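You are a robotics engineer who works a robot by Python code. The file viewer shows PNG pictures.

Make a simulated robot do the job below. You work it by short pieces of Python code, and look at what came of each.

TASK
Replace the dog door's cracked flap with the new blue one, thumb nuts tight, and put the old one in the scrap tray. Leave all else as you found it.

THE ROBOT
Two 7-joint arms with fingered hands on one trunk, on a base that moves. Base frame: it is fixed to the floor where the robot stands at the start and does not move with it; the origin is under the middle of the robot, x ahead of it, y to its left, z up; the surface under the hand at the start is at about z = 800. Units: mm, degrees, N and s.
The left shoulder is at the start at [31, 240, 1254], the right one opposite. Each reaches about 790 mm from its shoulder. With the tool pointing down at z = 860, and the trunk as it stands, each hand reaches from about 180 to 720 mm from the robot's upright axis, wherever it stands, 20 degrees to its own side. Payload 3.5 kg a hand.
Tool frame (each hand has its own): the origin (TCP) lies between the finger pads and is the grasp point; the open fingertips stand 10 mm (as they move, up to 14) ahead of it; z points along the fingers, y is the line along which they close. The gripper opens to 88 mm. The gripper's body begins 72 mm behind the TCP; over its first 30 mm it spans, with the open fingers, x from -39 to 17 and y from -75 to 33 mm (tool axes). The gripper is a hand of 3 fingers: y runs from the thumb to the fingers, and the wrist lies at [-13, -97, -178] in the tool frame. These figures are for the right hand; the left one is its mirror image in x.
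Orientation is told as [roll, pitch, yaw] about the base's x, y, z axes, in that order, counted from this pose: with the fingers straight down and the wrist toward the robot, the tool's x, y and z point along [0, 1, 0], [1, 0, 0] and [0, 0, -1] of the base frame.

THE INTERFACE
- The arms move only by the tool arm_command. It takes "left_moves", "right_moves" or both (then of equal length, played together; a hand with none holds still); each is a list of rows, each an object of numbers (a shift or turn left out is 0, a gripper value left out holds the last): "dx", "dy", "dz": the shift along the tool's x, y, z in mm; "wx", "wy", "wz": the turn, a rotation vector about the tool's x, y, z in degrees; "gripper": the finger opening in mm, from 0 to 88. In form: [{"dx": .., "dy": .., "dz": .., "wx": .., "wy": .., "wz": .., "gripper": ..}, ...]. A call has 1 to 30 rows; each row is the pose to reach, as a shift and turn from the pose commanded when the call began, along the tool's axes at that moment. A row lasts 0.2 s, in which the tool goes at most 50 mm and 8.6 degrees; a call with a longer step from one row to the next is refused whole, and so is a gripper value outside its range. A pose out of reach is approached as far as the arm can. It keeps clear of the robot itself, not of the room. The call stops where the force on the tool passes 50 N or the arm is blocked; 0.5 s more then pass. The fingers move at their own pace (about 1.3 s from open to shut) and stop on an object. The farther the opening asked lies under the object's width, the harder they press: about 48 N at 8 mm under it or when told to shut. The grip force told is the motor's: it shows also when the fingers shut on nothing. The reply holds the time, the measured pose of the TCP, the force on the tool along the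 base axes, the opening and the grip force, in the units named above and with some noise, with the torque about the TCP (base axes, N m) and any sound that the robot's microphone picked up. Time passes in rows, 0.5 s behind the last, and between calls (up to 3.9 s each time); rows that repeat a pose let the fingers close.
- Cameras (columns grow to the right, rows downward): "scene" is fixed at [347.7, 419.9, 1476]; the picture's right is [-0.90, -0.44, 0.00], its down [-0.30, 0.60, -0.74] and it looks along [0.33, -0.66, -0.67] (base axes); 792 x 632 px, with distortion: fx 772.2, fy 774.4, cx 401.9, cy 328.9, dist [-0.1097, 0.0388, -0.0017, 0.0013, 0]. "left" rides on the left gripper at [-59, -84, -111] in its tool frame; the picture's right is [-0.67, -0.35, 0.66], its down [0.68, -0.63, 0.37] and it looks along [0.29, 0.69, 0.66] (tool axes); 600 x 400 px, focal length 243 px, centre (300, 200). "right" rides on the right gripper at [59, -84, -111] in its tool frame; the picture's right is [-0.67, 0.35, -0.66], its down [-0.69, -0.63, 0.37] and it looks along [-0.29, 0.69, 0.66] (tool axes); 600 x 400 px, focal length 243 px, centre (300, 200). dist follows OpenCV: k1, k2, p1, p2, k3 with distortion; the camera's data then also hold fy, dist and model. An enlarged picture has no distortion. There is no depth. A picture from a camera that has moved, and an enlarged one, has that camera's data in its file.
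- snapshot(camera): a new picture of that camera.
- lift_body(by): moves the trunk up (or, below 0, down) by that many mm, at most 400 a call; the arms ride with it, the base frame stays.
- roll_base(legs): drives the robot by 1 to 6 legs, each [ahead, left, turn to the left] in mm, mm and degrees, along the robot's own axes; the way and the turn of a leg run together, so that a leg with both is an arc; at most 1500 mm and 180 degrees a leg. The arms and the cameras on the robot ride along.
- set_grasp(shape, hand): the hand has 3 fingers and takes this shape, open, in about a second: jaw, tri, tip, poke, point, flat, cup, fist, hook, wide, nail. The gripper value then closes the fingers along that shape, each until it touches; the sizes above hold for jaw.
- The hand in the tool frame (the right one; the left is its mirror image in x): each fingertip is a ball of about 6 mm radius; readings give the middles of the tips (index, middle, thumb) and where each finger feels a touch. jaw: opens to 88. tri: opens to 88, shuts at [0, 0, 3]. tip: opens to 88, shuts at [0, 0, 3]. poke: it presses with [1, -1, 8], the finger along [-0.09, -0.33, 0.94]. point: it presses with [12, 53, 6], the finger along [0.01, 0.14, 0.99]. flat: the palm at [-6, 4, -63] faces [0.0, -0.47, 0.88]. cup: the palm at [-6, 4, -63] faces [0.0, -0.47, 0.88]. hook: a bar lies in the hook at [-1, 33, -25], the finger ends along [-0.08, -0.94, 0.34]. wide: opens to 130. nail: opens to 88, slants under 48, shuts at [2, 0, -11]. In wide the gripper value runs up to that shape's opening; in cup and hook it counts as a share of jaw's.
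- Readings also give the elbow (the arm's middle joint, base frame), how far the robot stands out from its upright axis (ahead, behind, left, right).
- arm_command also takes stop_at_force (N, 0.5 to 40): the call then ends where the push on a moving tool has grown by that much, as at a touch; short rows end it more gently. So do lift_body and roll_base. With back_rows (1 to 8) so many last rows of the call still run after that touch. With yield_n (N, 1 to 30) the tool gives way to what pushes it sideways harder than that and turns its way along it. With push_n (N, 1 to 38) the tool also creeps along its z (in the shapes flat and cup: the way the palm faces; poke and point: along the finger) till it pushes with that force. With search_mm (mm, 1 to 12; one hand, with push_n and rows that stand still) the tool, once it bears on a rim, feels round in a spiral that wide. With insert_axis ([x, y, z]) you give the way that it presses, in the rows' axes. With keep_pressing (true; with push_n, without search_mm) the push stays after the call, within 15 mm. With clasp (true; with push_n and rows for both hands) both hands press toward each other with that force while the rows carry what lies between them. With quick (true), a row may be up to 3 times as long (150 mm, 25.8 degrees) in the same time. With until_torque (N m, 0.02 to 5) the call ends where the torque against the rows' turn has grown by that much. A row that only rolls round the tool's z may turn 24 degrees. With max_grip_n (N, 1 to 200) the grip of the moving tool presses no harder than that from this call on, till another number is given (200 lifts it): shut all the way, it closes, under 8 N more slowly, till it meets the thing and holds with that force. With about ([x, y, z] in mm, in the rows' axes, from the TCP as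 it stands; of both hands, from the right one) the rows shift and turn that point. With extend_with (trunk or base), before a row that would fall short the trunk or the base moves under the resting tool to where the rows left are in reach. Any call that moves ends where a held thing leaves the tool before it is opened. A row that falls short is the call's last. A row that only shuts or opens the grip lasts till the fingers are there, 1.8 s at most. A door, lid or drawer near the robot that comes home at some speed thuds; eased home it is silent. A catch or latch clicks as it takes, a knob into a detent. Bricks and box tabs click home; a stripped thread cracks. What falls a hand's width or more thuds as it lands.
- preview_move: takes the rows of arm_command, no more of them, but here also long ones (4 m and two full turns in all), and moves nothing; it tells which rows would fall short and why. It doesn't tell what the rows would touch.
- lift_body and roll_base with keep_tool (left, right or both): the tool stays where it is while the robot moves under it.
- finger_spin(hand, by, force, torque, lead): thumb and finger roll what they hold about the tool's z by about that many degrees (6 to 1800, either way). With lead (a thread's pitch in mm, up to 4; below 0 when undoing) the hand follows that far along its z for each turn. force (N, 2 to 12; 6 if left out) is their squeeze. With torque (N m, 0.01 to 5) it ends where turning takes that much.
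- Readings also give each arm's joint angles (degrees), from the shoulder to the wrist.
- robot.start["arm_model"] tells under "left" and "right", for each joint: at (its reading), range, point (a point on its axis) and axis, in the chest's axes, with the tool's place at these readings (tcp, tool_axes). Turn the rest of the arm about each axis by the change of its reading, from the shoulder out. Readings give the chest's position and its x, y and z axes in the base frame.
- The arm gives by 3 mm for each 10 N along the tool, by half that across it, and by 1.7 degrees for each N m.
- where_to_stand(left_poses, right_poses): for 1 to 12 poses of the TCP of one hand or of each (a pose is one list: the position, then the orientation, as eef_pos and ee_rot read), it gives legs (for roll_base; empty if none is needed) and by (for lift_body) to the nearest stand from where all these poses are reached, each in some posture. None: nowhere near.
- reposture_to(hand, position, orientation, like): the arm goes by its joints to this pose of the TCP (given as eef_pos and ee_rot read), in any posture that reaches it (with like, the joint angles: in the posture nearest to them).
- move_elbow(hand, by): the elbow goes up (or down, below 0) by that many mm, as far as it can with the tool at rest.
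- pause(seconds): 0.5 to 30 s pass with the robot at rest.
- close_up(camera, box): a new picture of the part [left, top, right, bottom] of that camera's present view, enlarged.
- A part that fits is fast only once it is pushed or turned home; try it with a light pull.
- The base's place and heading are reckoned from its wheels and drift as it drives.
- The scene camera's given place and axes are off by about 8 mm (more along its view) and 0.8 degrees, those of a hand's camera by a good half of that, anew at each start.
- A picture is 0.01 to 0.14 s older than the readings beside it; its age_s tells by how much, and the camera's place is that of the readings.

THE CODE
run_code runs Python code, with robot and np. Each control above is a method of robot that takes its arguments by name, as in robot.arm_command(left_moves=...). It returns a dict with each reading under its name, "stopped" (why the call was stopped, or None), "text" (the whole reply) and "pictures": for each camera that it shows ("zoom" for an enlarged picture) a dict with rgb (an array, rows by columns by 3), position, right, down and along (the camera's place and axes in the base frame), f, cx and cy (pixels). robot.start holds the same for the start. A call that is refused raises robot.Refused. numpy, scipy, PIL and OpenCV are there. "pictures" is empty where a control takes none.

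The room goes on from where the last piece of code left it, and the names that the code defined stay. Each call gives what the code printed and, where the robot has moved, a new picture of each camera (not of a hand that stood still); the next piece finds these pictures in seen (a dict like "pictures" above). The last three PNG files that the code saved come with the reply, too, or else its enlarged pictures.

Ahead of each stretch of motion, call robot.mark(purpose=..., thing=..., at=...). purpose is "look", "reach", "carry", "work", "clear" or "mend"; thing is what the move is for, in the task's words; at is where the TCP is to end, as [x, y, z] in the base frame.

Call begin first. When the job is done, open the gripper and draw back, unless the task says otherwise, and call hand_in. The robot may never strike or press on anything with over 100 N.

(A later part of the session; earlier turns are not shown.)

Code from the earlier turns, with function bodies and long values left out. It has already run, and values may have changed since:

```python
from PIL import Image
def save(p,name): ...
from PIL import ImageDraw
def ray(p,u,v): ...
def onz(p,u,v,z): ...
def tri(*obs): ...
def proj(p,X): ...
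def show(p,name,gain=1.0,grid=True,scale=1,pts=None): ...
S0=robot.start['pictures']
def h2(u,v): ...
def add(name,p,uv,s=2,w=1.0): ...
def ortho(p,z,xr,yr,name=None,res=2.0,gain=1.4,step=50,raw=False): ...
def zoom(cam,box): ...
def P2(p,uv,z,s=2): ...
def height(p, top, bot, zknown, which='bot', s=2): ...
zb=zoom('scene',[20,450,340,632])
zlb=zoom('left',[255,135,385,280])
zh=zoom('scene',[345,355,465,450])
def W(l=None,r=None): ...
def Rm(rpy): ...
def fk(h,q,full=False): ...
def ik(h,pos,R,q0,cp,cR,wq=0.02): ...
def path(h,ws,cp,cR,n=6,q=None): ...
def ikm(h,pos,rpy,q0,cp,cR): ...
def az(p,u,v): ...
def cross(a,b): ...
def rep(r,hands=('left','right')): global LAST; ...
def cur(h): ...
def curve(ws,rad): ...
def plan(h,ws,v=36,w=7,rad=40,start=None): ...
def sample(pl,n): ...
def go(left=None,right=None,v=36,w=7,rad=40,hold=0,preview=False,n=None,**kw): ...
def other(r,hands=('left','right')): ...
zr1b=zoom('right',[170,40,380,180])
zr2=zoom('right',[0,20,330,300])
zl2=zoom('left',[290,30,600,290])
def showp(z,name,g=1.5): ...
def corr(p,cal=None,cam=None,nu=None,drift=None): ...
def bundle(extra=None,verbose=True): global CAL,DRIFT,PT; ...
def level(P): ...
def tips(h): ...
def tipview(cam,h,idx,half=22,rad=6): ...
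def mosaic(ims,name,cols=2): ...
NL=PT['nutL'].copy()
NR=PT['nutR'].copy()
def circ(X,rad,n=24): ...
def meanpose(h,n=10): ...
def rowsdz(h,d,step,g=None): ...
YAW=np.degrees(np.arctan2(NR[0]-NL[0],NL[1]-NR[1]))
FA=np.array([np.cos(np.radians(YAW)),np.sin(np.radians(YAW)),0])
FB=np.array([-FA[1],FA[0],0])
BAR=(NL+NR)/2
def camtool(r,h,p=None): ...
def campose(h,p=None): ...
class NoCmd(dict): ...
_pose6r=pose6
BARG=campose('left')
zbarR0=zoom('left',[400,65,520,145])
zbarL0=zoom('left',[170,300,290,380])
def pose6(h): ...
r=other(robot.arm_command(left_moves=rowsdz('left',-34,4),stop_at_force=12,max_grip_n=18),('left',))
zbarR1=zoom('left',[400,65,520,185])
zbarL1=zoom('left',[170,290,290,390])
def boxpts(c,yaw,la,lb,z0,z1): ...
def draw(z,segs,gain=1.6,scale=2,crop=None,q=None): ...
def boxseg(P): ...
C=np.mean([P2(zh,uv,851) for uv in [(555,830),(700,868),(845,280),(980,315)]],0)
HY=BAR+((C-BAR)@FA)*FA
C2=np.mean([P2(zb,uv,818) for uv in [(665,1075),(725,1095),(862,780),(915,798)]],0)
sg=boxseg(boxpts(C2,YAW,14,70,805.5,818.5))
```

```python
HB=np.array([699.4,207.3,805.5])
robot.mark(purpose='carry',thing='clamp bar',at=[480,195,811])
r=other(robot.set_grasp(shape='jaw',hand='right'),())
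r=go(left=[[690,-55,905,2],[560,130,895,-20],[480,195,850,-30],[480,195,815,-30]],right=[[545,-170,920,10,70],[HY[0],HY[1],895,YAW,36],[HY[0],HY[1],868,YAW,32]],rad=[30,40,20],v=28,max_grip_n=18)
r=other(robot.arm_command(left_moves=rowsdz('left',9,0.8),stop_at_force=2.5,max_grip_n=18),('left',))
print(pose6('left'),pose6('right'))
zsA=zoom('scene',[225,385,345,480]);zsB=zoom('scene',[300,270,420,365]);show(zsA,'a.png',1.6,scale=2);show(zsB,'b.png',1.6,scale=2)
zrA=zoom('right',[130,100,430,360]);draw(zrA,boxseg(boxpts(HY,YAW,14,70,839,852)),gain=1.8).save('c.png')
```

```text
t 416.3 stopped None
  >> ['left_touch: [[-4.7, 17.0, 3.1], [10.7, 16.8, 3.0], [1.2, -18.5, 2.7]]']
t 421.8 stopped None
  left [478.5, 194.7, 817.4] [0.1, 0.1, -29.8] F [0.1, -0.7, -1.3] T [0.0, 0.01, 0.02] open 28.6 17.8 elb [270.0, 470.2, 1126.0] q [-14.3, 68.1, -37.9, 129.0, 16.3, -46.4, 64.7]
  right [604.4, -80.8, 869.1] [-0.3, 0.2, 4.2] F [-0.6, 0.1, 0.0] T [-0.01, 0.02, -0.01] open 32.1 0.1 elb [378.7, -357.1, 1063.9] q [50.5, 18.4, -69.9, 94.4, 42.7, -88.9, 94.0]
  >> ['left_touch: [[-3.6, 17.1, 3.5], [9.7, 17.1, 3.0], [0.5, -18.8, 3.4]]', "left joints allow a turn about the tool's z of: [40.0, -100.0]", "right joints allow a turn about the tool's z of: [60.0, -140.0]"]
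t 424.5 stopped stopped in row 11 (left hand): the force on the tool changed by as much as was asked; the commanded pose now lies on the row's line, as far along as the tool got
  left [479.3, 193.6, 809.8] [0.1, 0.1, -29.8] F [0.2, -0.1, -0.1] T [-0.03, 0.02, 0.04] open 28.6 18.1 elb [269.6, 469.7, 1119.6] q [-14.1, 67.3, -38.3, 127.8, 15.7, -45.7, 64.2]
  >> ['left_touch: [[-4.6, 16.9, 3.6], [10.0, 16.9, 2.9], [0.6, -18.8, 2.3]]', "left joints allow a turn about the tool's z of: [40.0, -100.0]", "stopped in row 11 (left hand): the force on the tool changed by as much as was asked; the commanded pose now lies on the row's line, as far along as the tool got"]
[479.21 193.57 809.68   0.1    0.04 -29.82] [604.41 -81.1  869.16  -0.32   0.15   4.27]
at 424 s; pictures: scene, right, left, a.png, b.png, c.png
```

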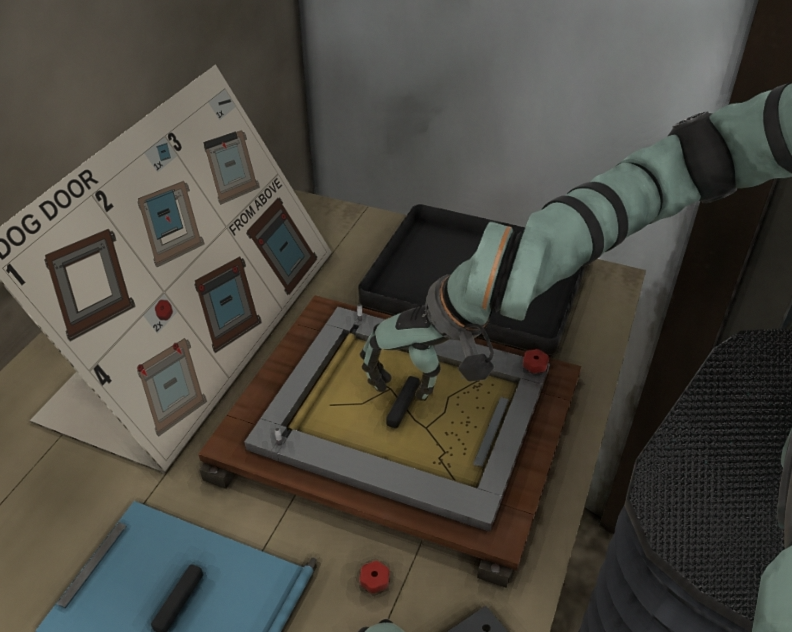

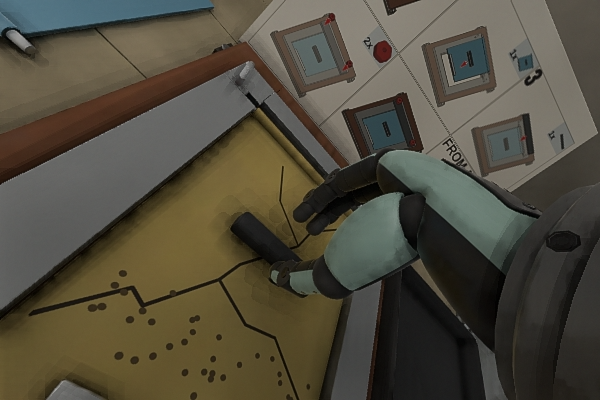

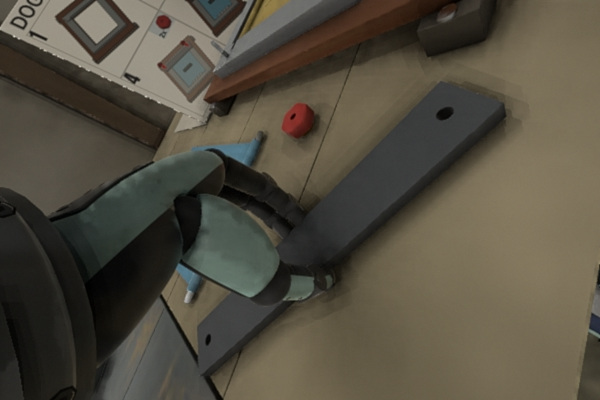

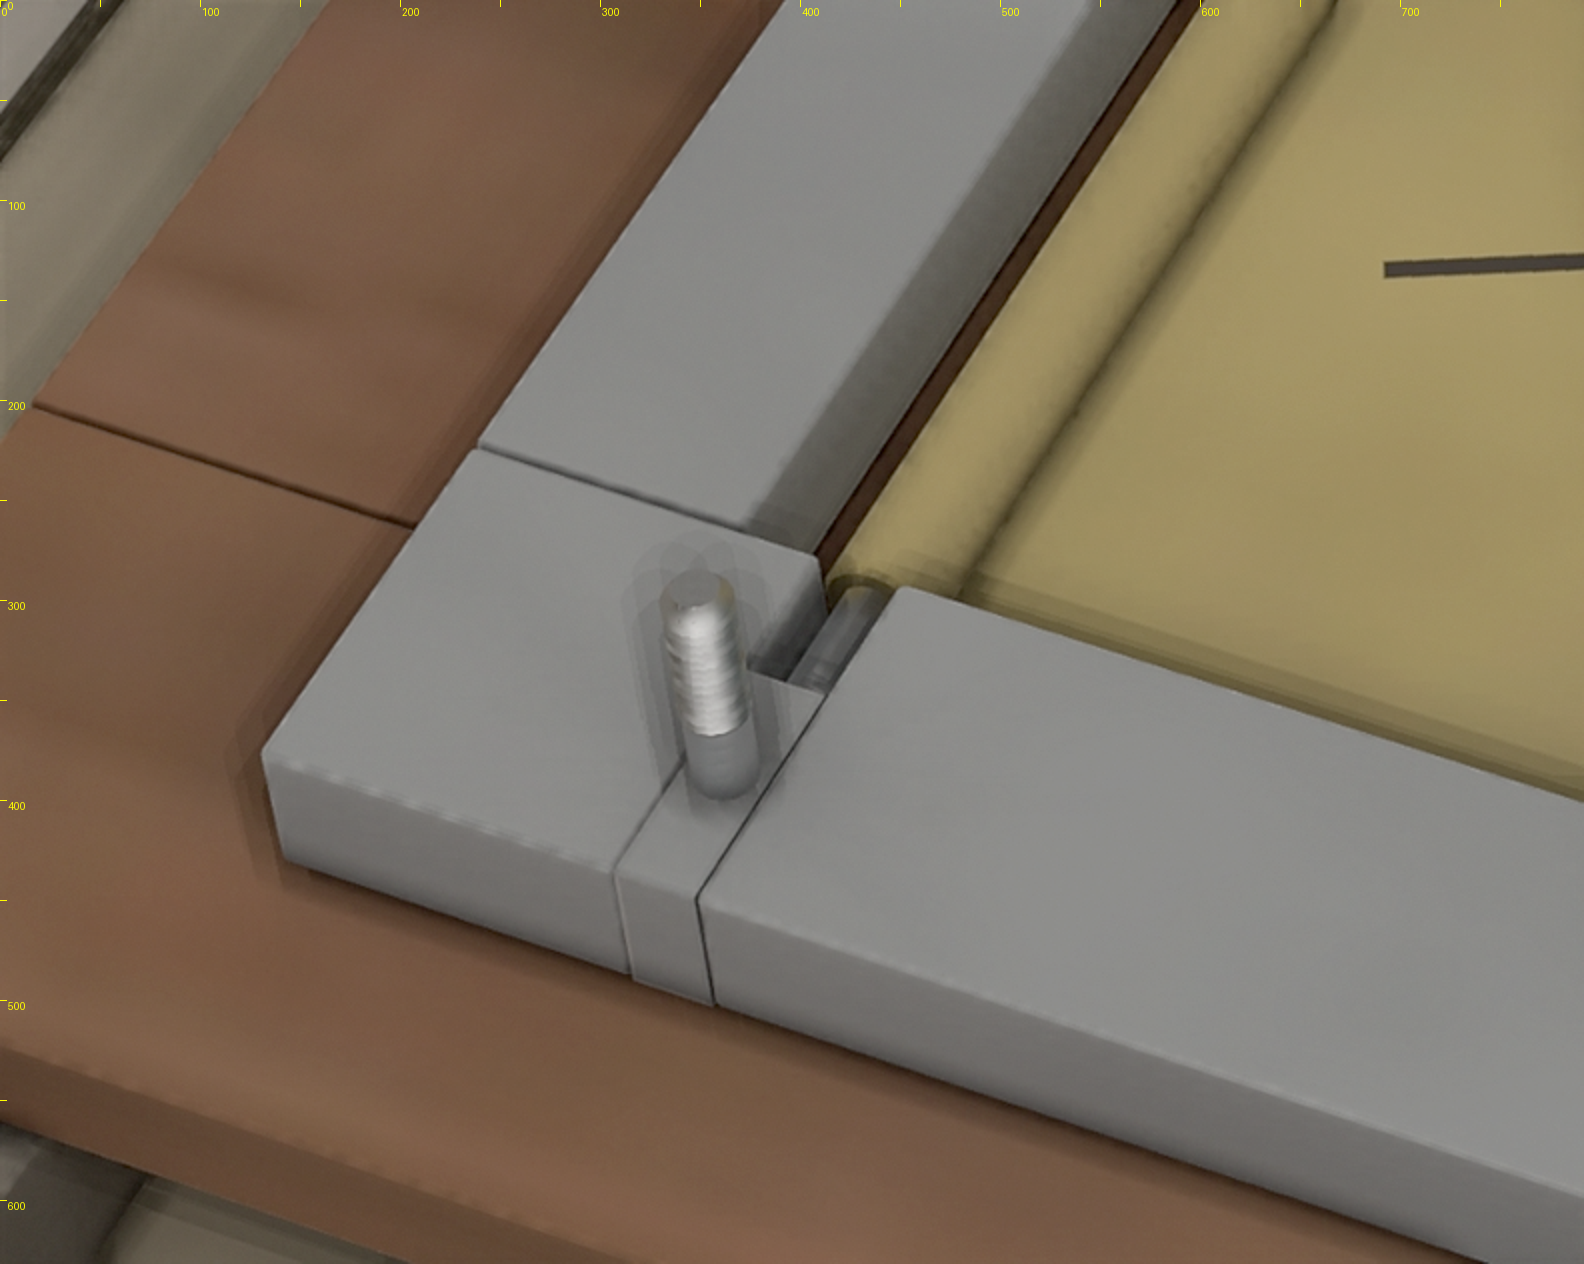

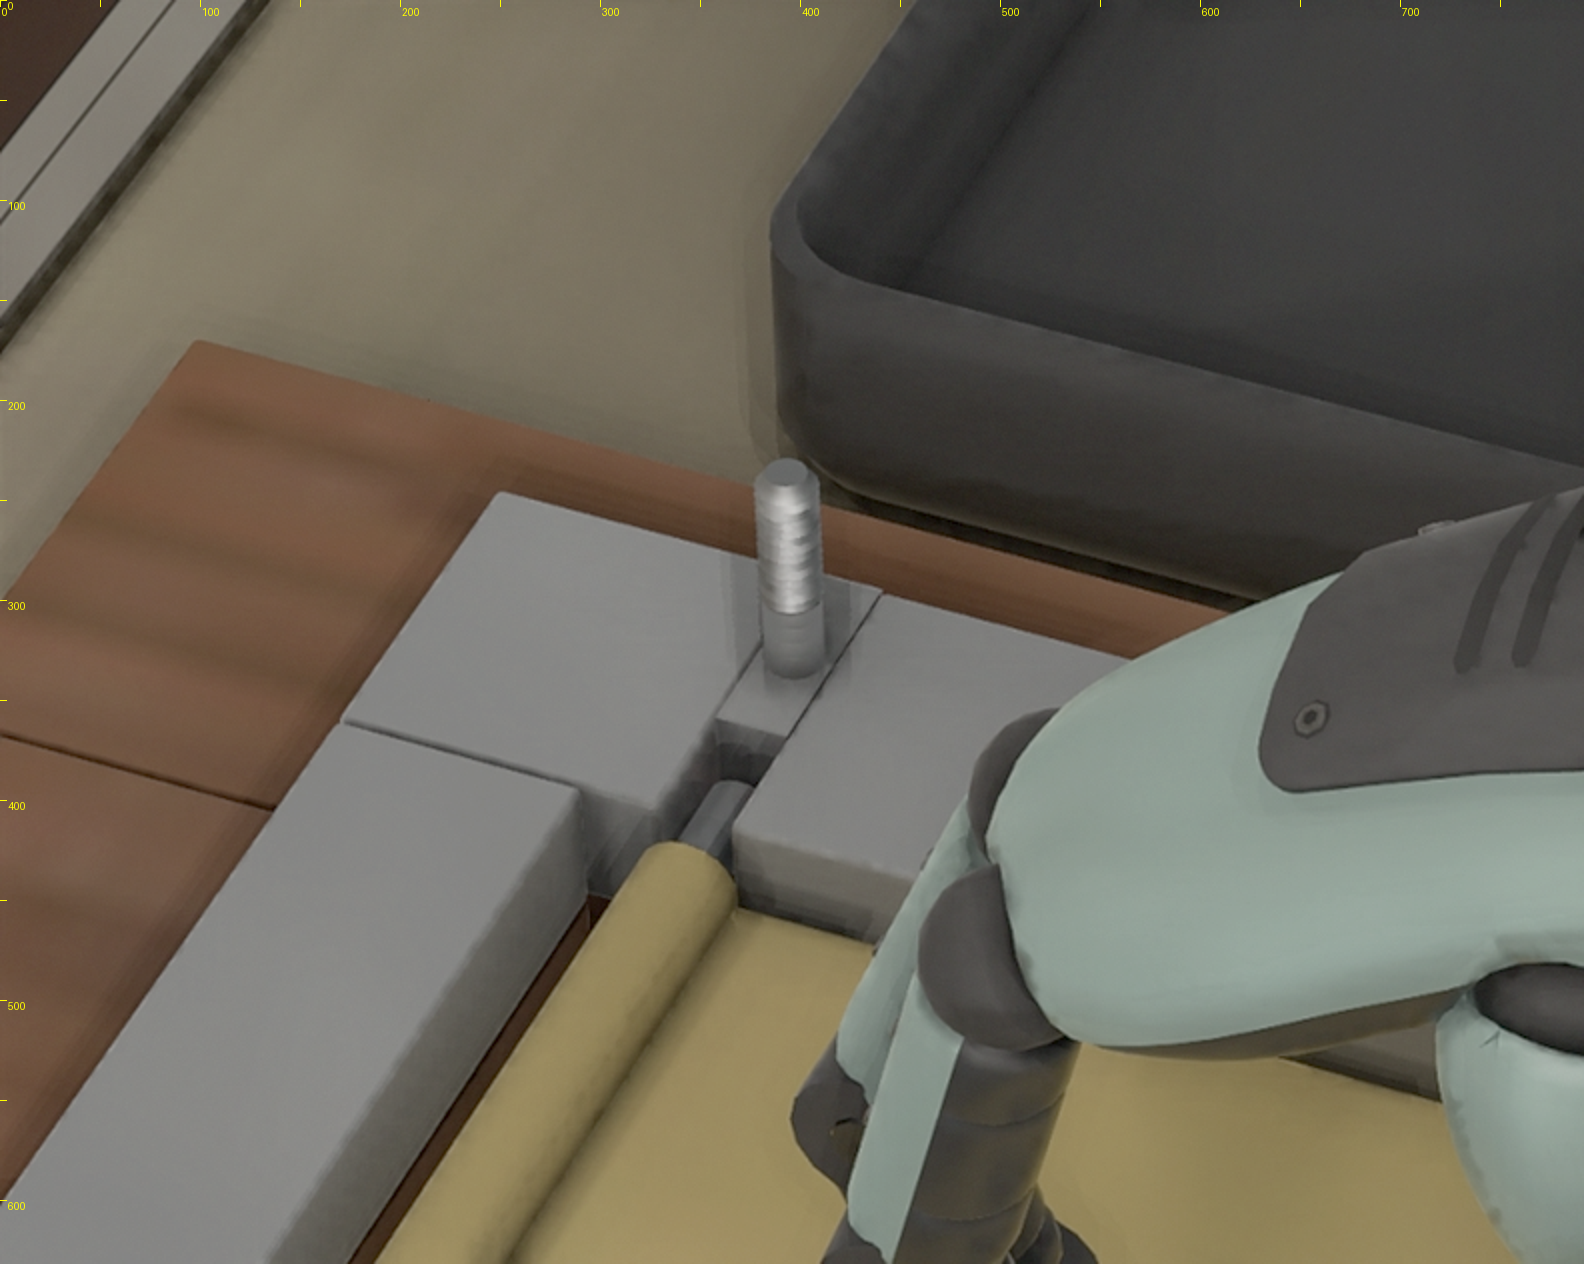

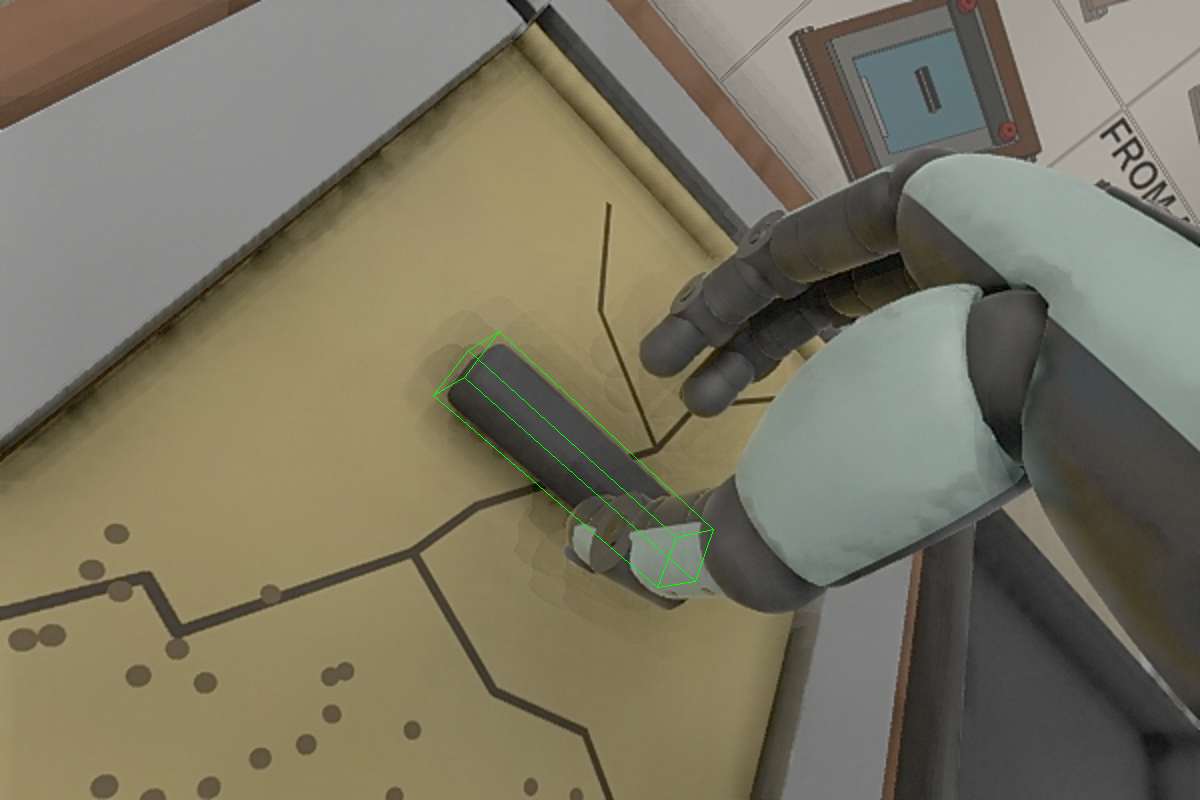

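```python
zsC=zoom('scene',[440,350,570,450]);zsD=zoom('scene',[420,420,550,520]);zsT=zoom('scene',[345,190,605,370]);zsAll=zoom('scene',[190,270,600,600])
show(zsT,'a.png',2.0,scale=2)
def fc(X): return np.array([(X-BAR)@FA,(X-BAR)@FB,X[2]])
print('notch L',[fc(P2(zsA,uv,847.2)) for uv in [(818,556),(900,587),(745,668),(829,693),(617,868),(698,898),(745,528)]])
print('notch R',[fc(P2(zsB,uv,847.2)) for uv in [(655,808),(735,825),(716,715),(788,735),(580,790),(881,594)]])
for z,uv,NN in ((zsA,(696,592),NL),(zsB,(787,473),NR)):
    for zz_ in (869,870,871): print('stud top',P2(z,uv,zz_))
print('tray',height(zsB,(772,235),(779,410),800.5))
mosaic([Image.fromarray(((z['rgb']/255.)**(1/1.6)*255).astype('uint8')) for z in (zsC,zsD)],'b.png')
```

```text
notch L [array([  3.68,  81.03, 847.2 ]), array([ -4.04,  81.47, 847.2 ]), array([  3.64,  93.62, 847.2 ]), array([ -3.86,  93.4 , 847.2 ]), array([  3.38, 115.36, 847.2 ]), array([ -4.  , 115.63, 847.2 ]), array([ 10.62,  80.61, 847.2 ])]
notch R [array([  3.53, -80.62, 847.2 ]), array([ -4.18, -81.24, 847.2 ]), array([  3.54, -94.18, 847.2 ]), array([ -3.73, -94.14, 847.2 ]), array([ 10.89, -80.28, 847.2 ]), array([  -3.86, -115.21,  847.2 ])]
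stud top [694.68  28.15 869.  ]
stud top [694.13  28.81 870.  ]
stud top [693.58  29.47 871.  ]
stud top [ 710.31 -179.59  869.  ]
stud top [ 709.73 -178.59  870.  ]
stud top [ 709.16 -177.58  871.  ]
tray (array([ 755.19, -256.55,  800.5 ]), np.float64(823.6821803812319))
at 424 s; pictures: a.png, b.png
```

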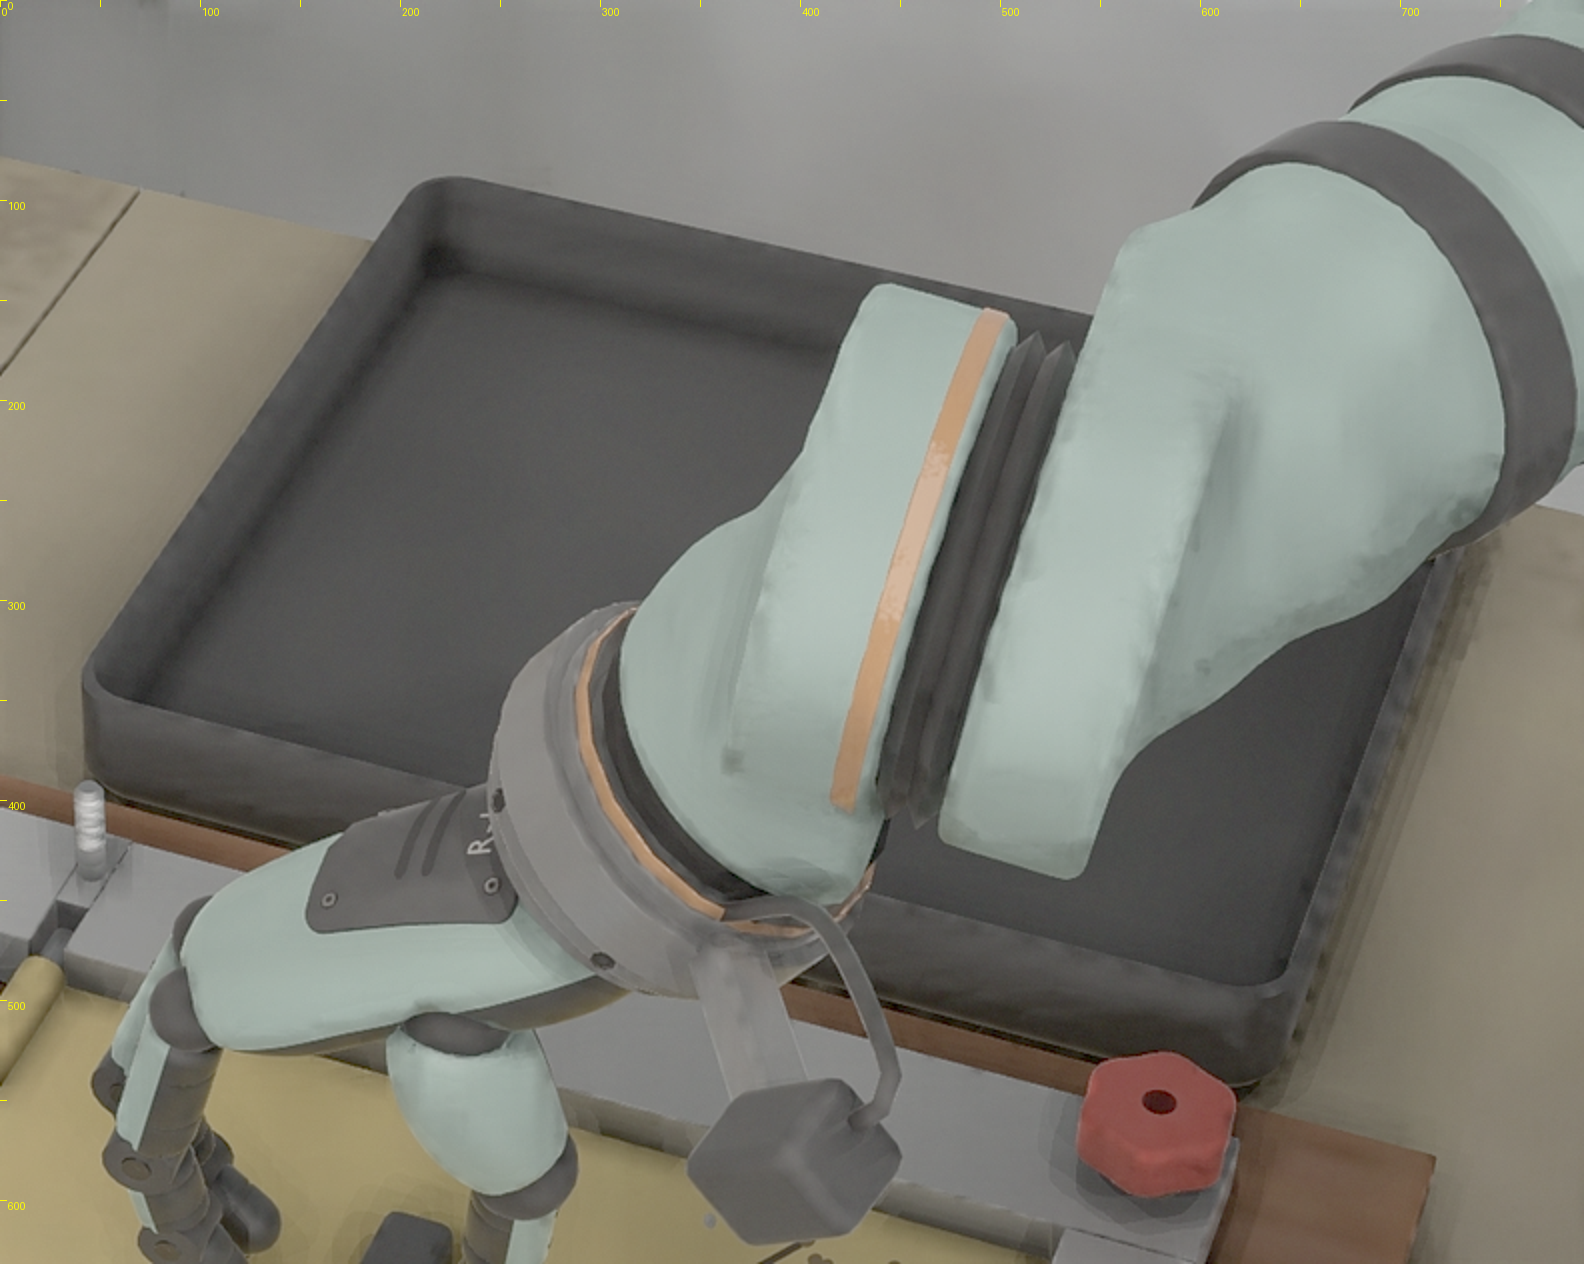

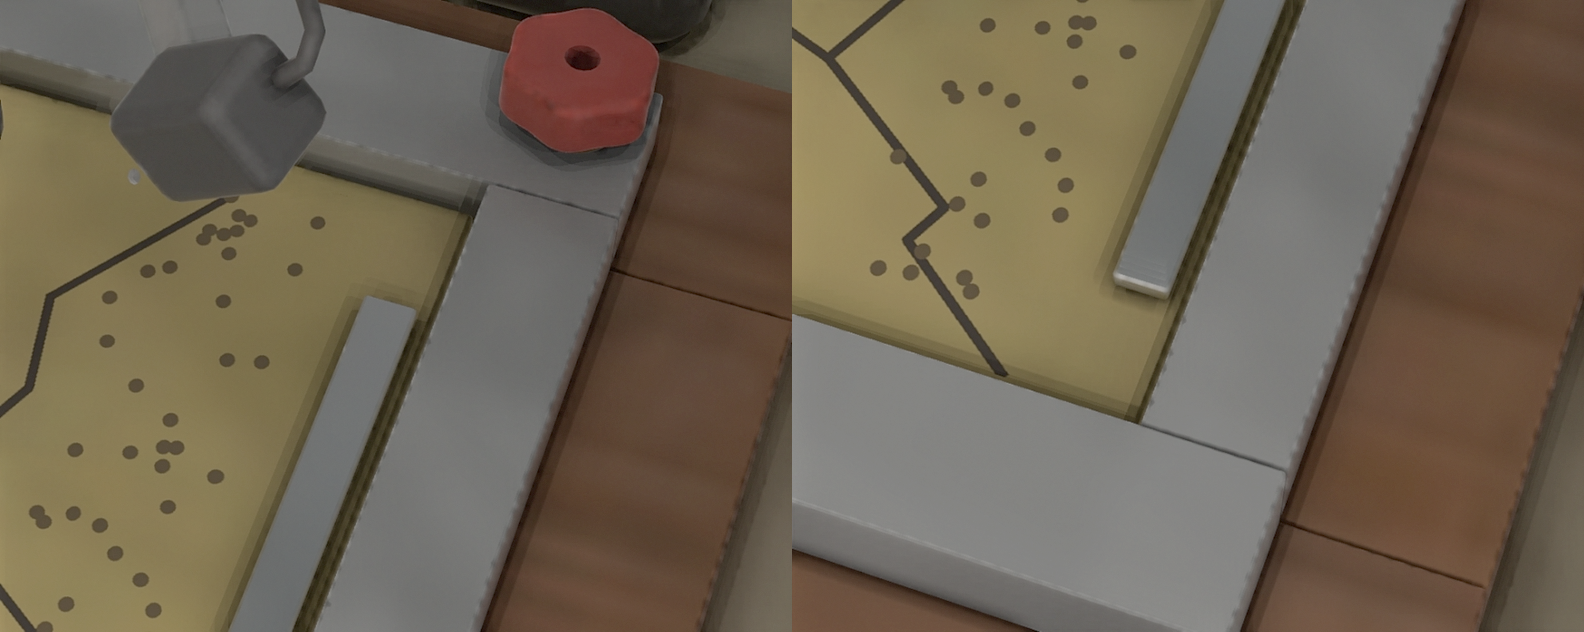

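```python
print('tray rim',[fc(P2(zsT,uv,826)) for uv in [(90,655),(410,190),(470,178),(1080,315),(130,705),(1230,985),(1300,970),(1450,560)]])
print('tray rim S0',[fc(onz(corr(S0['scene']),*uv,826)) for uv in [(590,246),(580,239),(420,205)]])
print('near inner',fc(PT['sLi']),fc(PT['sRi']))
PARKB=pose6('left');zbp=zoom('left',[150,50,540,400])
robot.mark(purpose='clear',thing='clamp bar',at=[500,197,870])
r=other(robot.arm_command(left_moves=[{'gripper':48}]),('left',))
zbp2=zoom('left',[150,50,540,400]);mosaic([Image.fromarray(((z['rgb']/255.)**(1/1.6)*255).astype('uint8')) for z in (zbp,zbp2)],'a.png')
robot.mark(purpose='reach',thing='cracked flap',at=[604.8,-82.1,849.3])
r=go(left=[[480,194,865,-30,48],[HB[0]-15,HB[1],880,0,36],[HB[0],HB[1],835,4.1,32]],right=[[HY[0],HY[1],849.5,YAW,30]],rad=[25,25],v=30)
print(pose6('left'),pose6('right'))
zlB=zoom('left',[170,100,470,360]);draw(zlB,boxseg(boxpts(HB,4.1,14,70,805.5,818.5)),gain=1.6).save('b.png')
zrA=zoom('right',[180,170,360,320]);draw(zrA,boxseg(boxpts(HY,YAW,14,70,839,852)),gain=1.8).save('c.png')
```

```text
tray rim [array([  39.81, -190.62,  826.  ]), array([  39.91, -386.97,  826.  ]), array([  27.92, -397.52,  826.  ]), array([-128.93, -396.86,  826.  ]), array([  24.79, -178.18,  826.  ]), array([-218.54, -179.87,  826.  ]), array([-230.76, -189.55,  826.  ]), array([-231.29, -335.34,  826.  ])]
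tray rim S0 [array([-229.57, -388.5 ,  826.  ]), array([-212.77, -399.74,  826.  ]), array([  30.79, -394.66,  826.  ])]
near inner [-209.08   79.89  847.34] [-208.2   -80.6   847.36]
t 426.0 stopped None
  left [478.1, 193.5, 809.5] [0.1, 0.1, -29.8] F [-0.2, 0.1, 0.1] T [0.01, 0.0, -0.01] open 50.1 11.4 elb [269.6, 469.7, 1119.6] q [-14.2, 67.2, -38.3, 127.8, 15.5, -45.7, 64.2]
  >> ['left_mean force: [0.0, 0.12, 0.22]', 'left_touch: [-, [9.6, 29.4, 9.2], -]', 'right_mean force: [-0.2, 0.02, -0.04]', "left joints allow a turn about the tool's z of: [40.0, -100.0]"]
t 428.9 stopped None
  left [699.6, 207.6, 833.3] [0.1, 0.2, 4.1] F [0.7, -0.7, 0.3] T [-0.02, -0.01, -0.02] open 31.5 0.1 elb [391.0, 397.7, 1072.8] q [16.8, 53.0, -34.1, 100.0, 39.4, -70.9, 80.0]
  right [604.3, -84.0, 848.5] [-0.3, 0.2, 4.2] F [1.1, 0.4, 0.6] T [0.0, 0.04, 0.01] open 30.5 0.1 elb [374.6, -354.1, 1061.0] q [49.2, 17.8, -71.4, 91.5, 39.5, -85.0, 93.2]
  >> ["left joints allow a turn about the tool's z of: [40.0, -130.0]", "right joints allow a turn about the tool's z of: [60.0, -50.0]"]
[700.45 207.44 833.94   0.11   0.17   4.11] [604.15 -82.84 848.05  -0.28   0.13   4.23]
at 429 s; pictures: scene, right, left, a.png, b.png, c.png
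```

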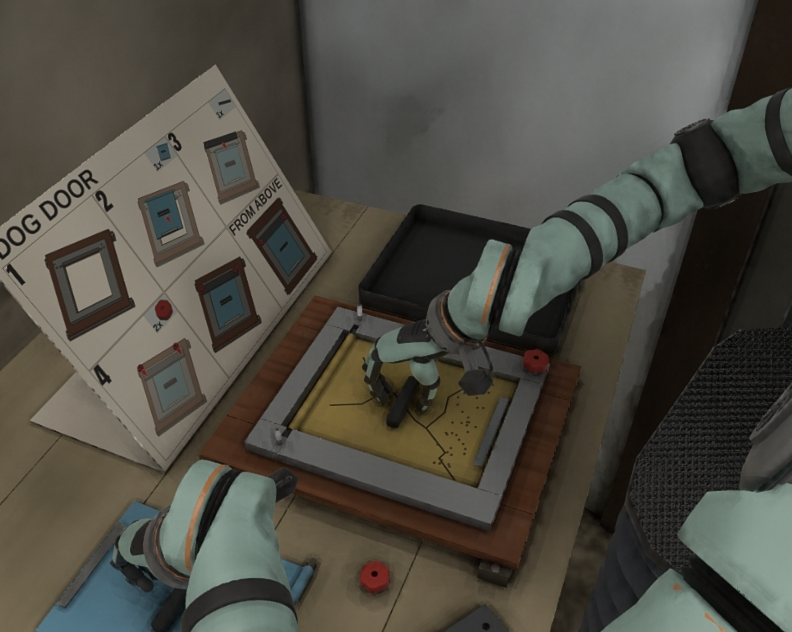

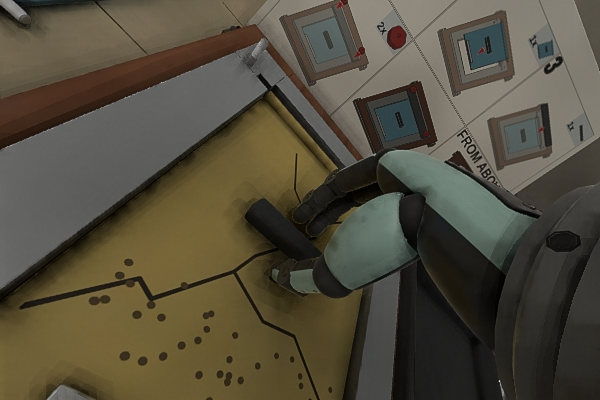

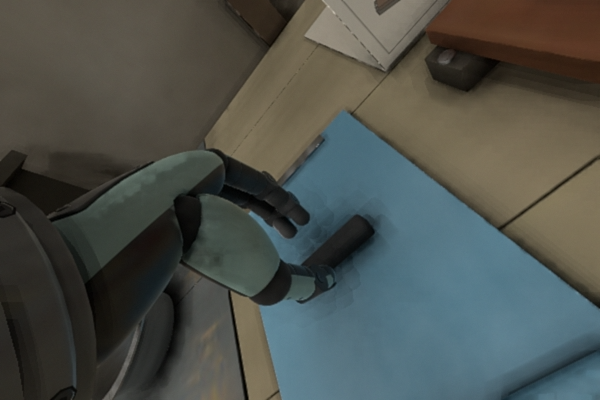

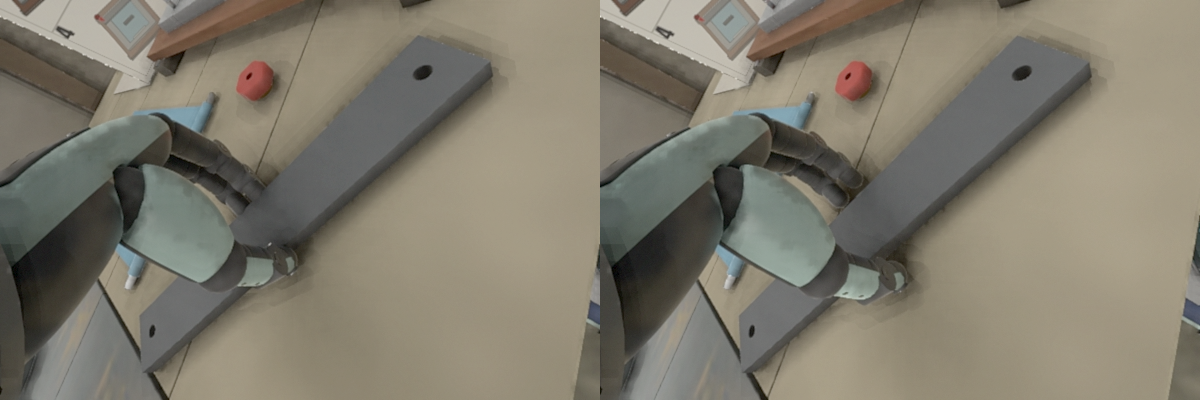

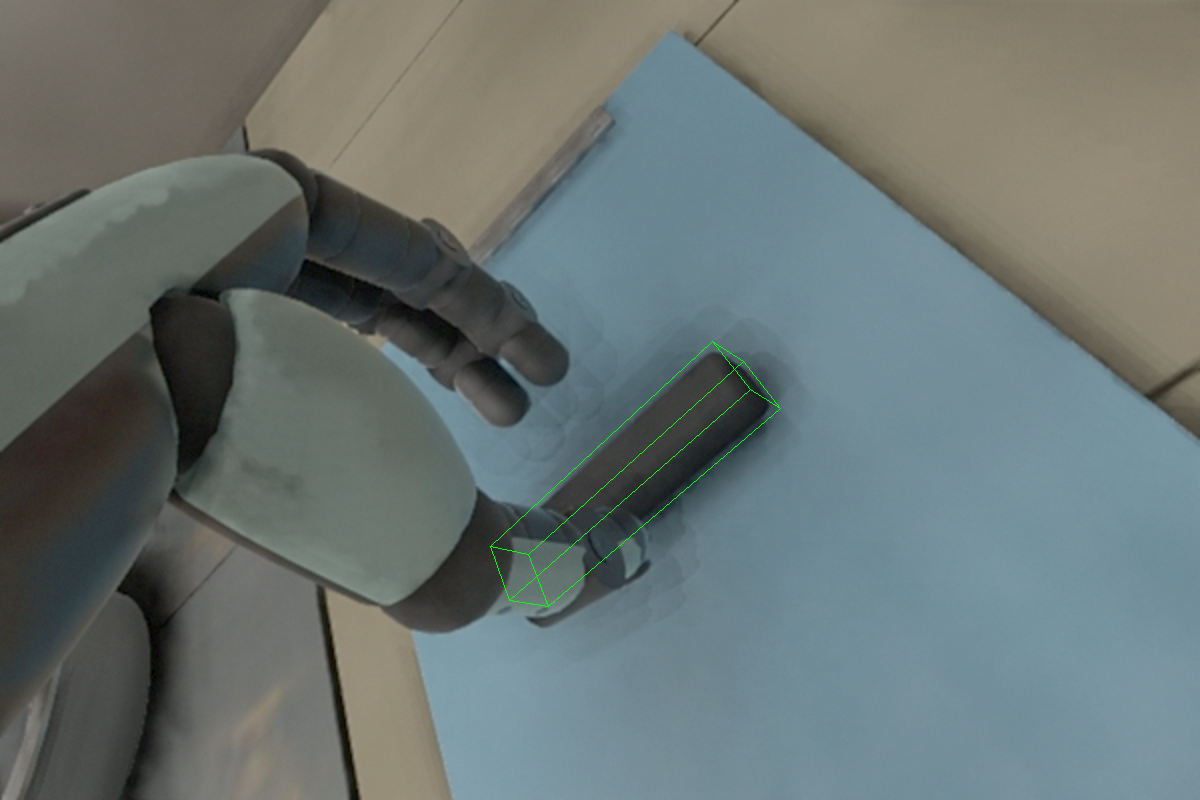

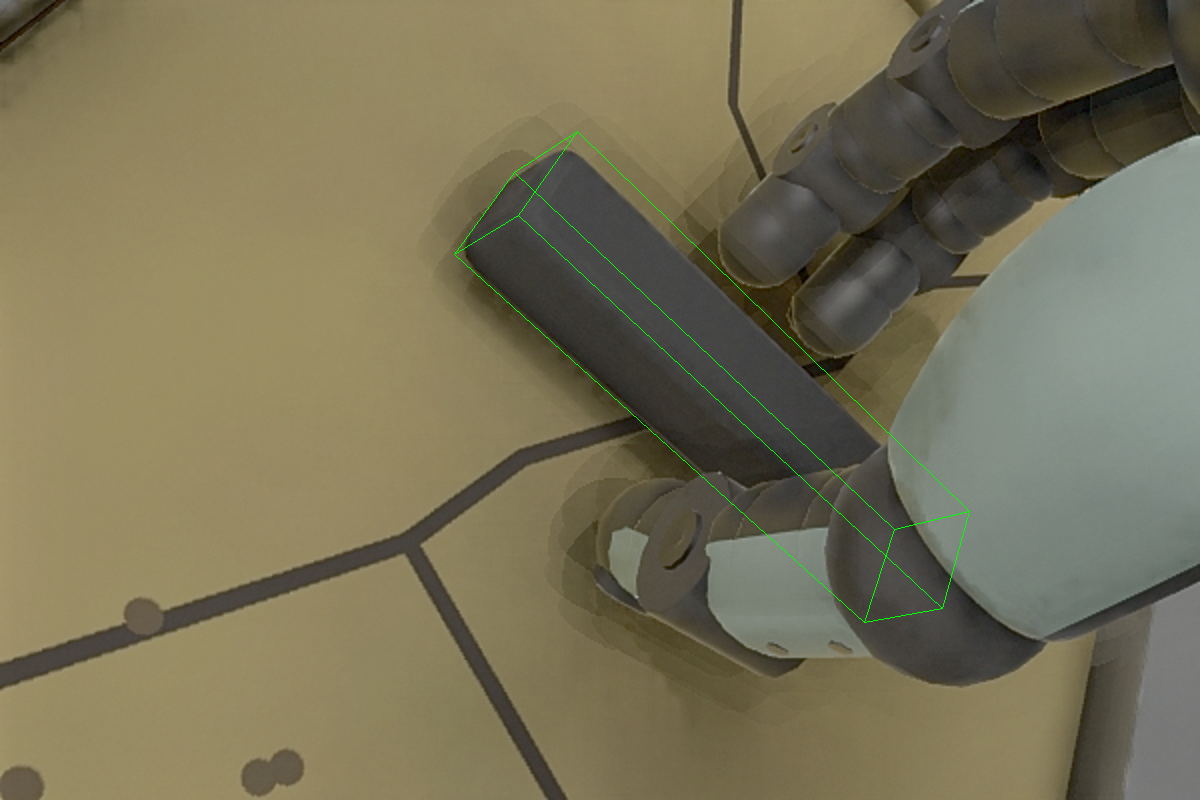

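```python
robot.mark(purpose='carry',thing='cracked flap',at=[631,-368,817])
r=other(robot.arm_command(right_moves=[{'dz':-.5,'gripper':2}]*5,max_grip_n=25),('right',))
print(r['right_fingertips'],pose6('right'))
zg0=zoom('right',[0,0,600,400])
r=other(robot.arm_command(right_moves=rowsdz('right',-28,3.5),stop_at_force=15,max_grip_n=25),('right',))
zg1=zoom('right',[0,0,600,400]);show(zg0,'a.png',1.8);show(zg1,'b.png',1.8)
zz=zoom('scene',[190,270,600,600]);show(zz,'c.png',1.6,scale=2)
```

```text
t 431.0 stopped None
  right [604.4, -84.5, 848.4] [-0.5, 0.0, 4.4] F [-1.1, -1.3, -0.5] T [0.02, -0.04, 0.0] open 7.4 26.0 elb [374.6, -354.1, 1061.0] q [49.2, 17.9, -71.4, 91.5, 39.5, -85.0, 93.1]
  >> ['left_mean force: [0.14, -0.07, 0.12]', 'right_mean force: [-0.17, 0.07, 0.18]', 'right_touch: [[5.7, 5.6, 3.0], [-9.4, 5.7, 3.7], [1.0, -8.0, 2.7]]', "right joints allow a turn about the tool's z of: [60.0, -50.0]"]
[[6.5, 9.5, 3.9], [-9.4, 9.5, 3.6], [0.8, -10.6, 2.2]] [604.25 -83.77 848.29  -0.44   0.01   4.38]
t 433.1 stopped None
  right [605.4, -81.1, 878.2] [-0.4, 0.3, 4.2] F [0.9, 0.6, -2.3] T [0.02, 0.0, 0.03] open 7.3 25.1 elb [379.0, -356.7, 1067.5] q [50.3, 18.5, -68.7, 95.6, 43.6, -90.7, 93.8]
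  >> ['right_touch: [[5.8, 5.1, 2.9], [-8.6, 6.6, 2.6], [0.9, -8.4, 1.4]]', "right joints allow a turn about the tool's z of: [60.0, -140.0]"]
at 433 s; pictures: scene, right, a.png, b.png, c.png
```

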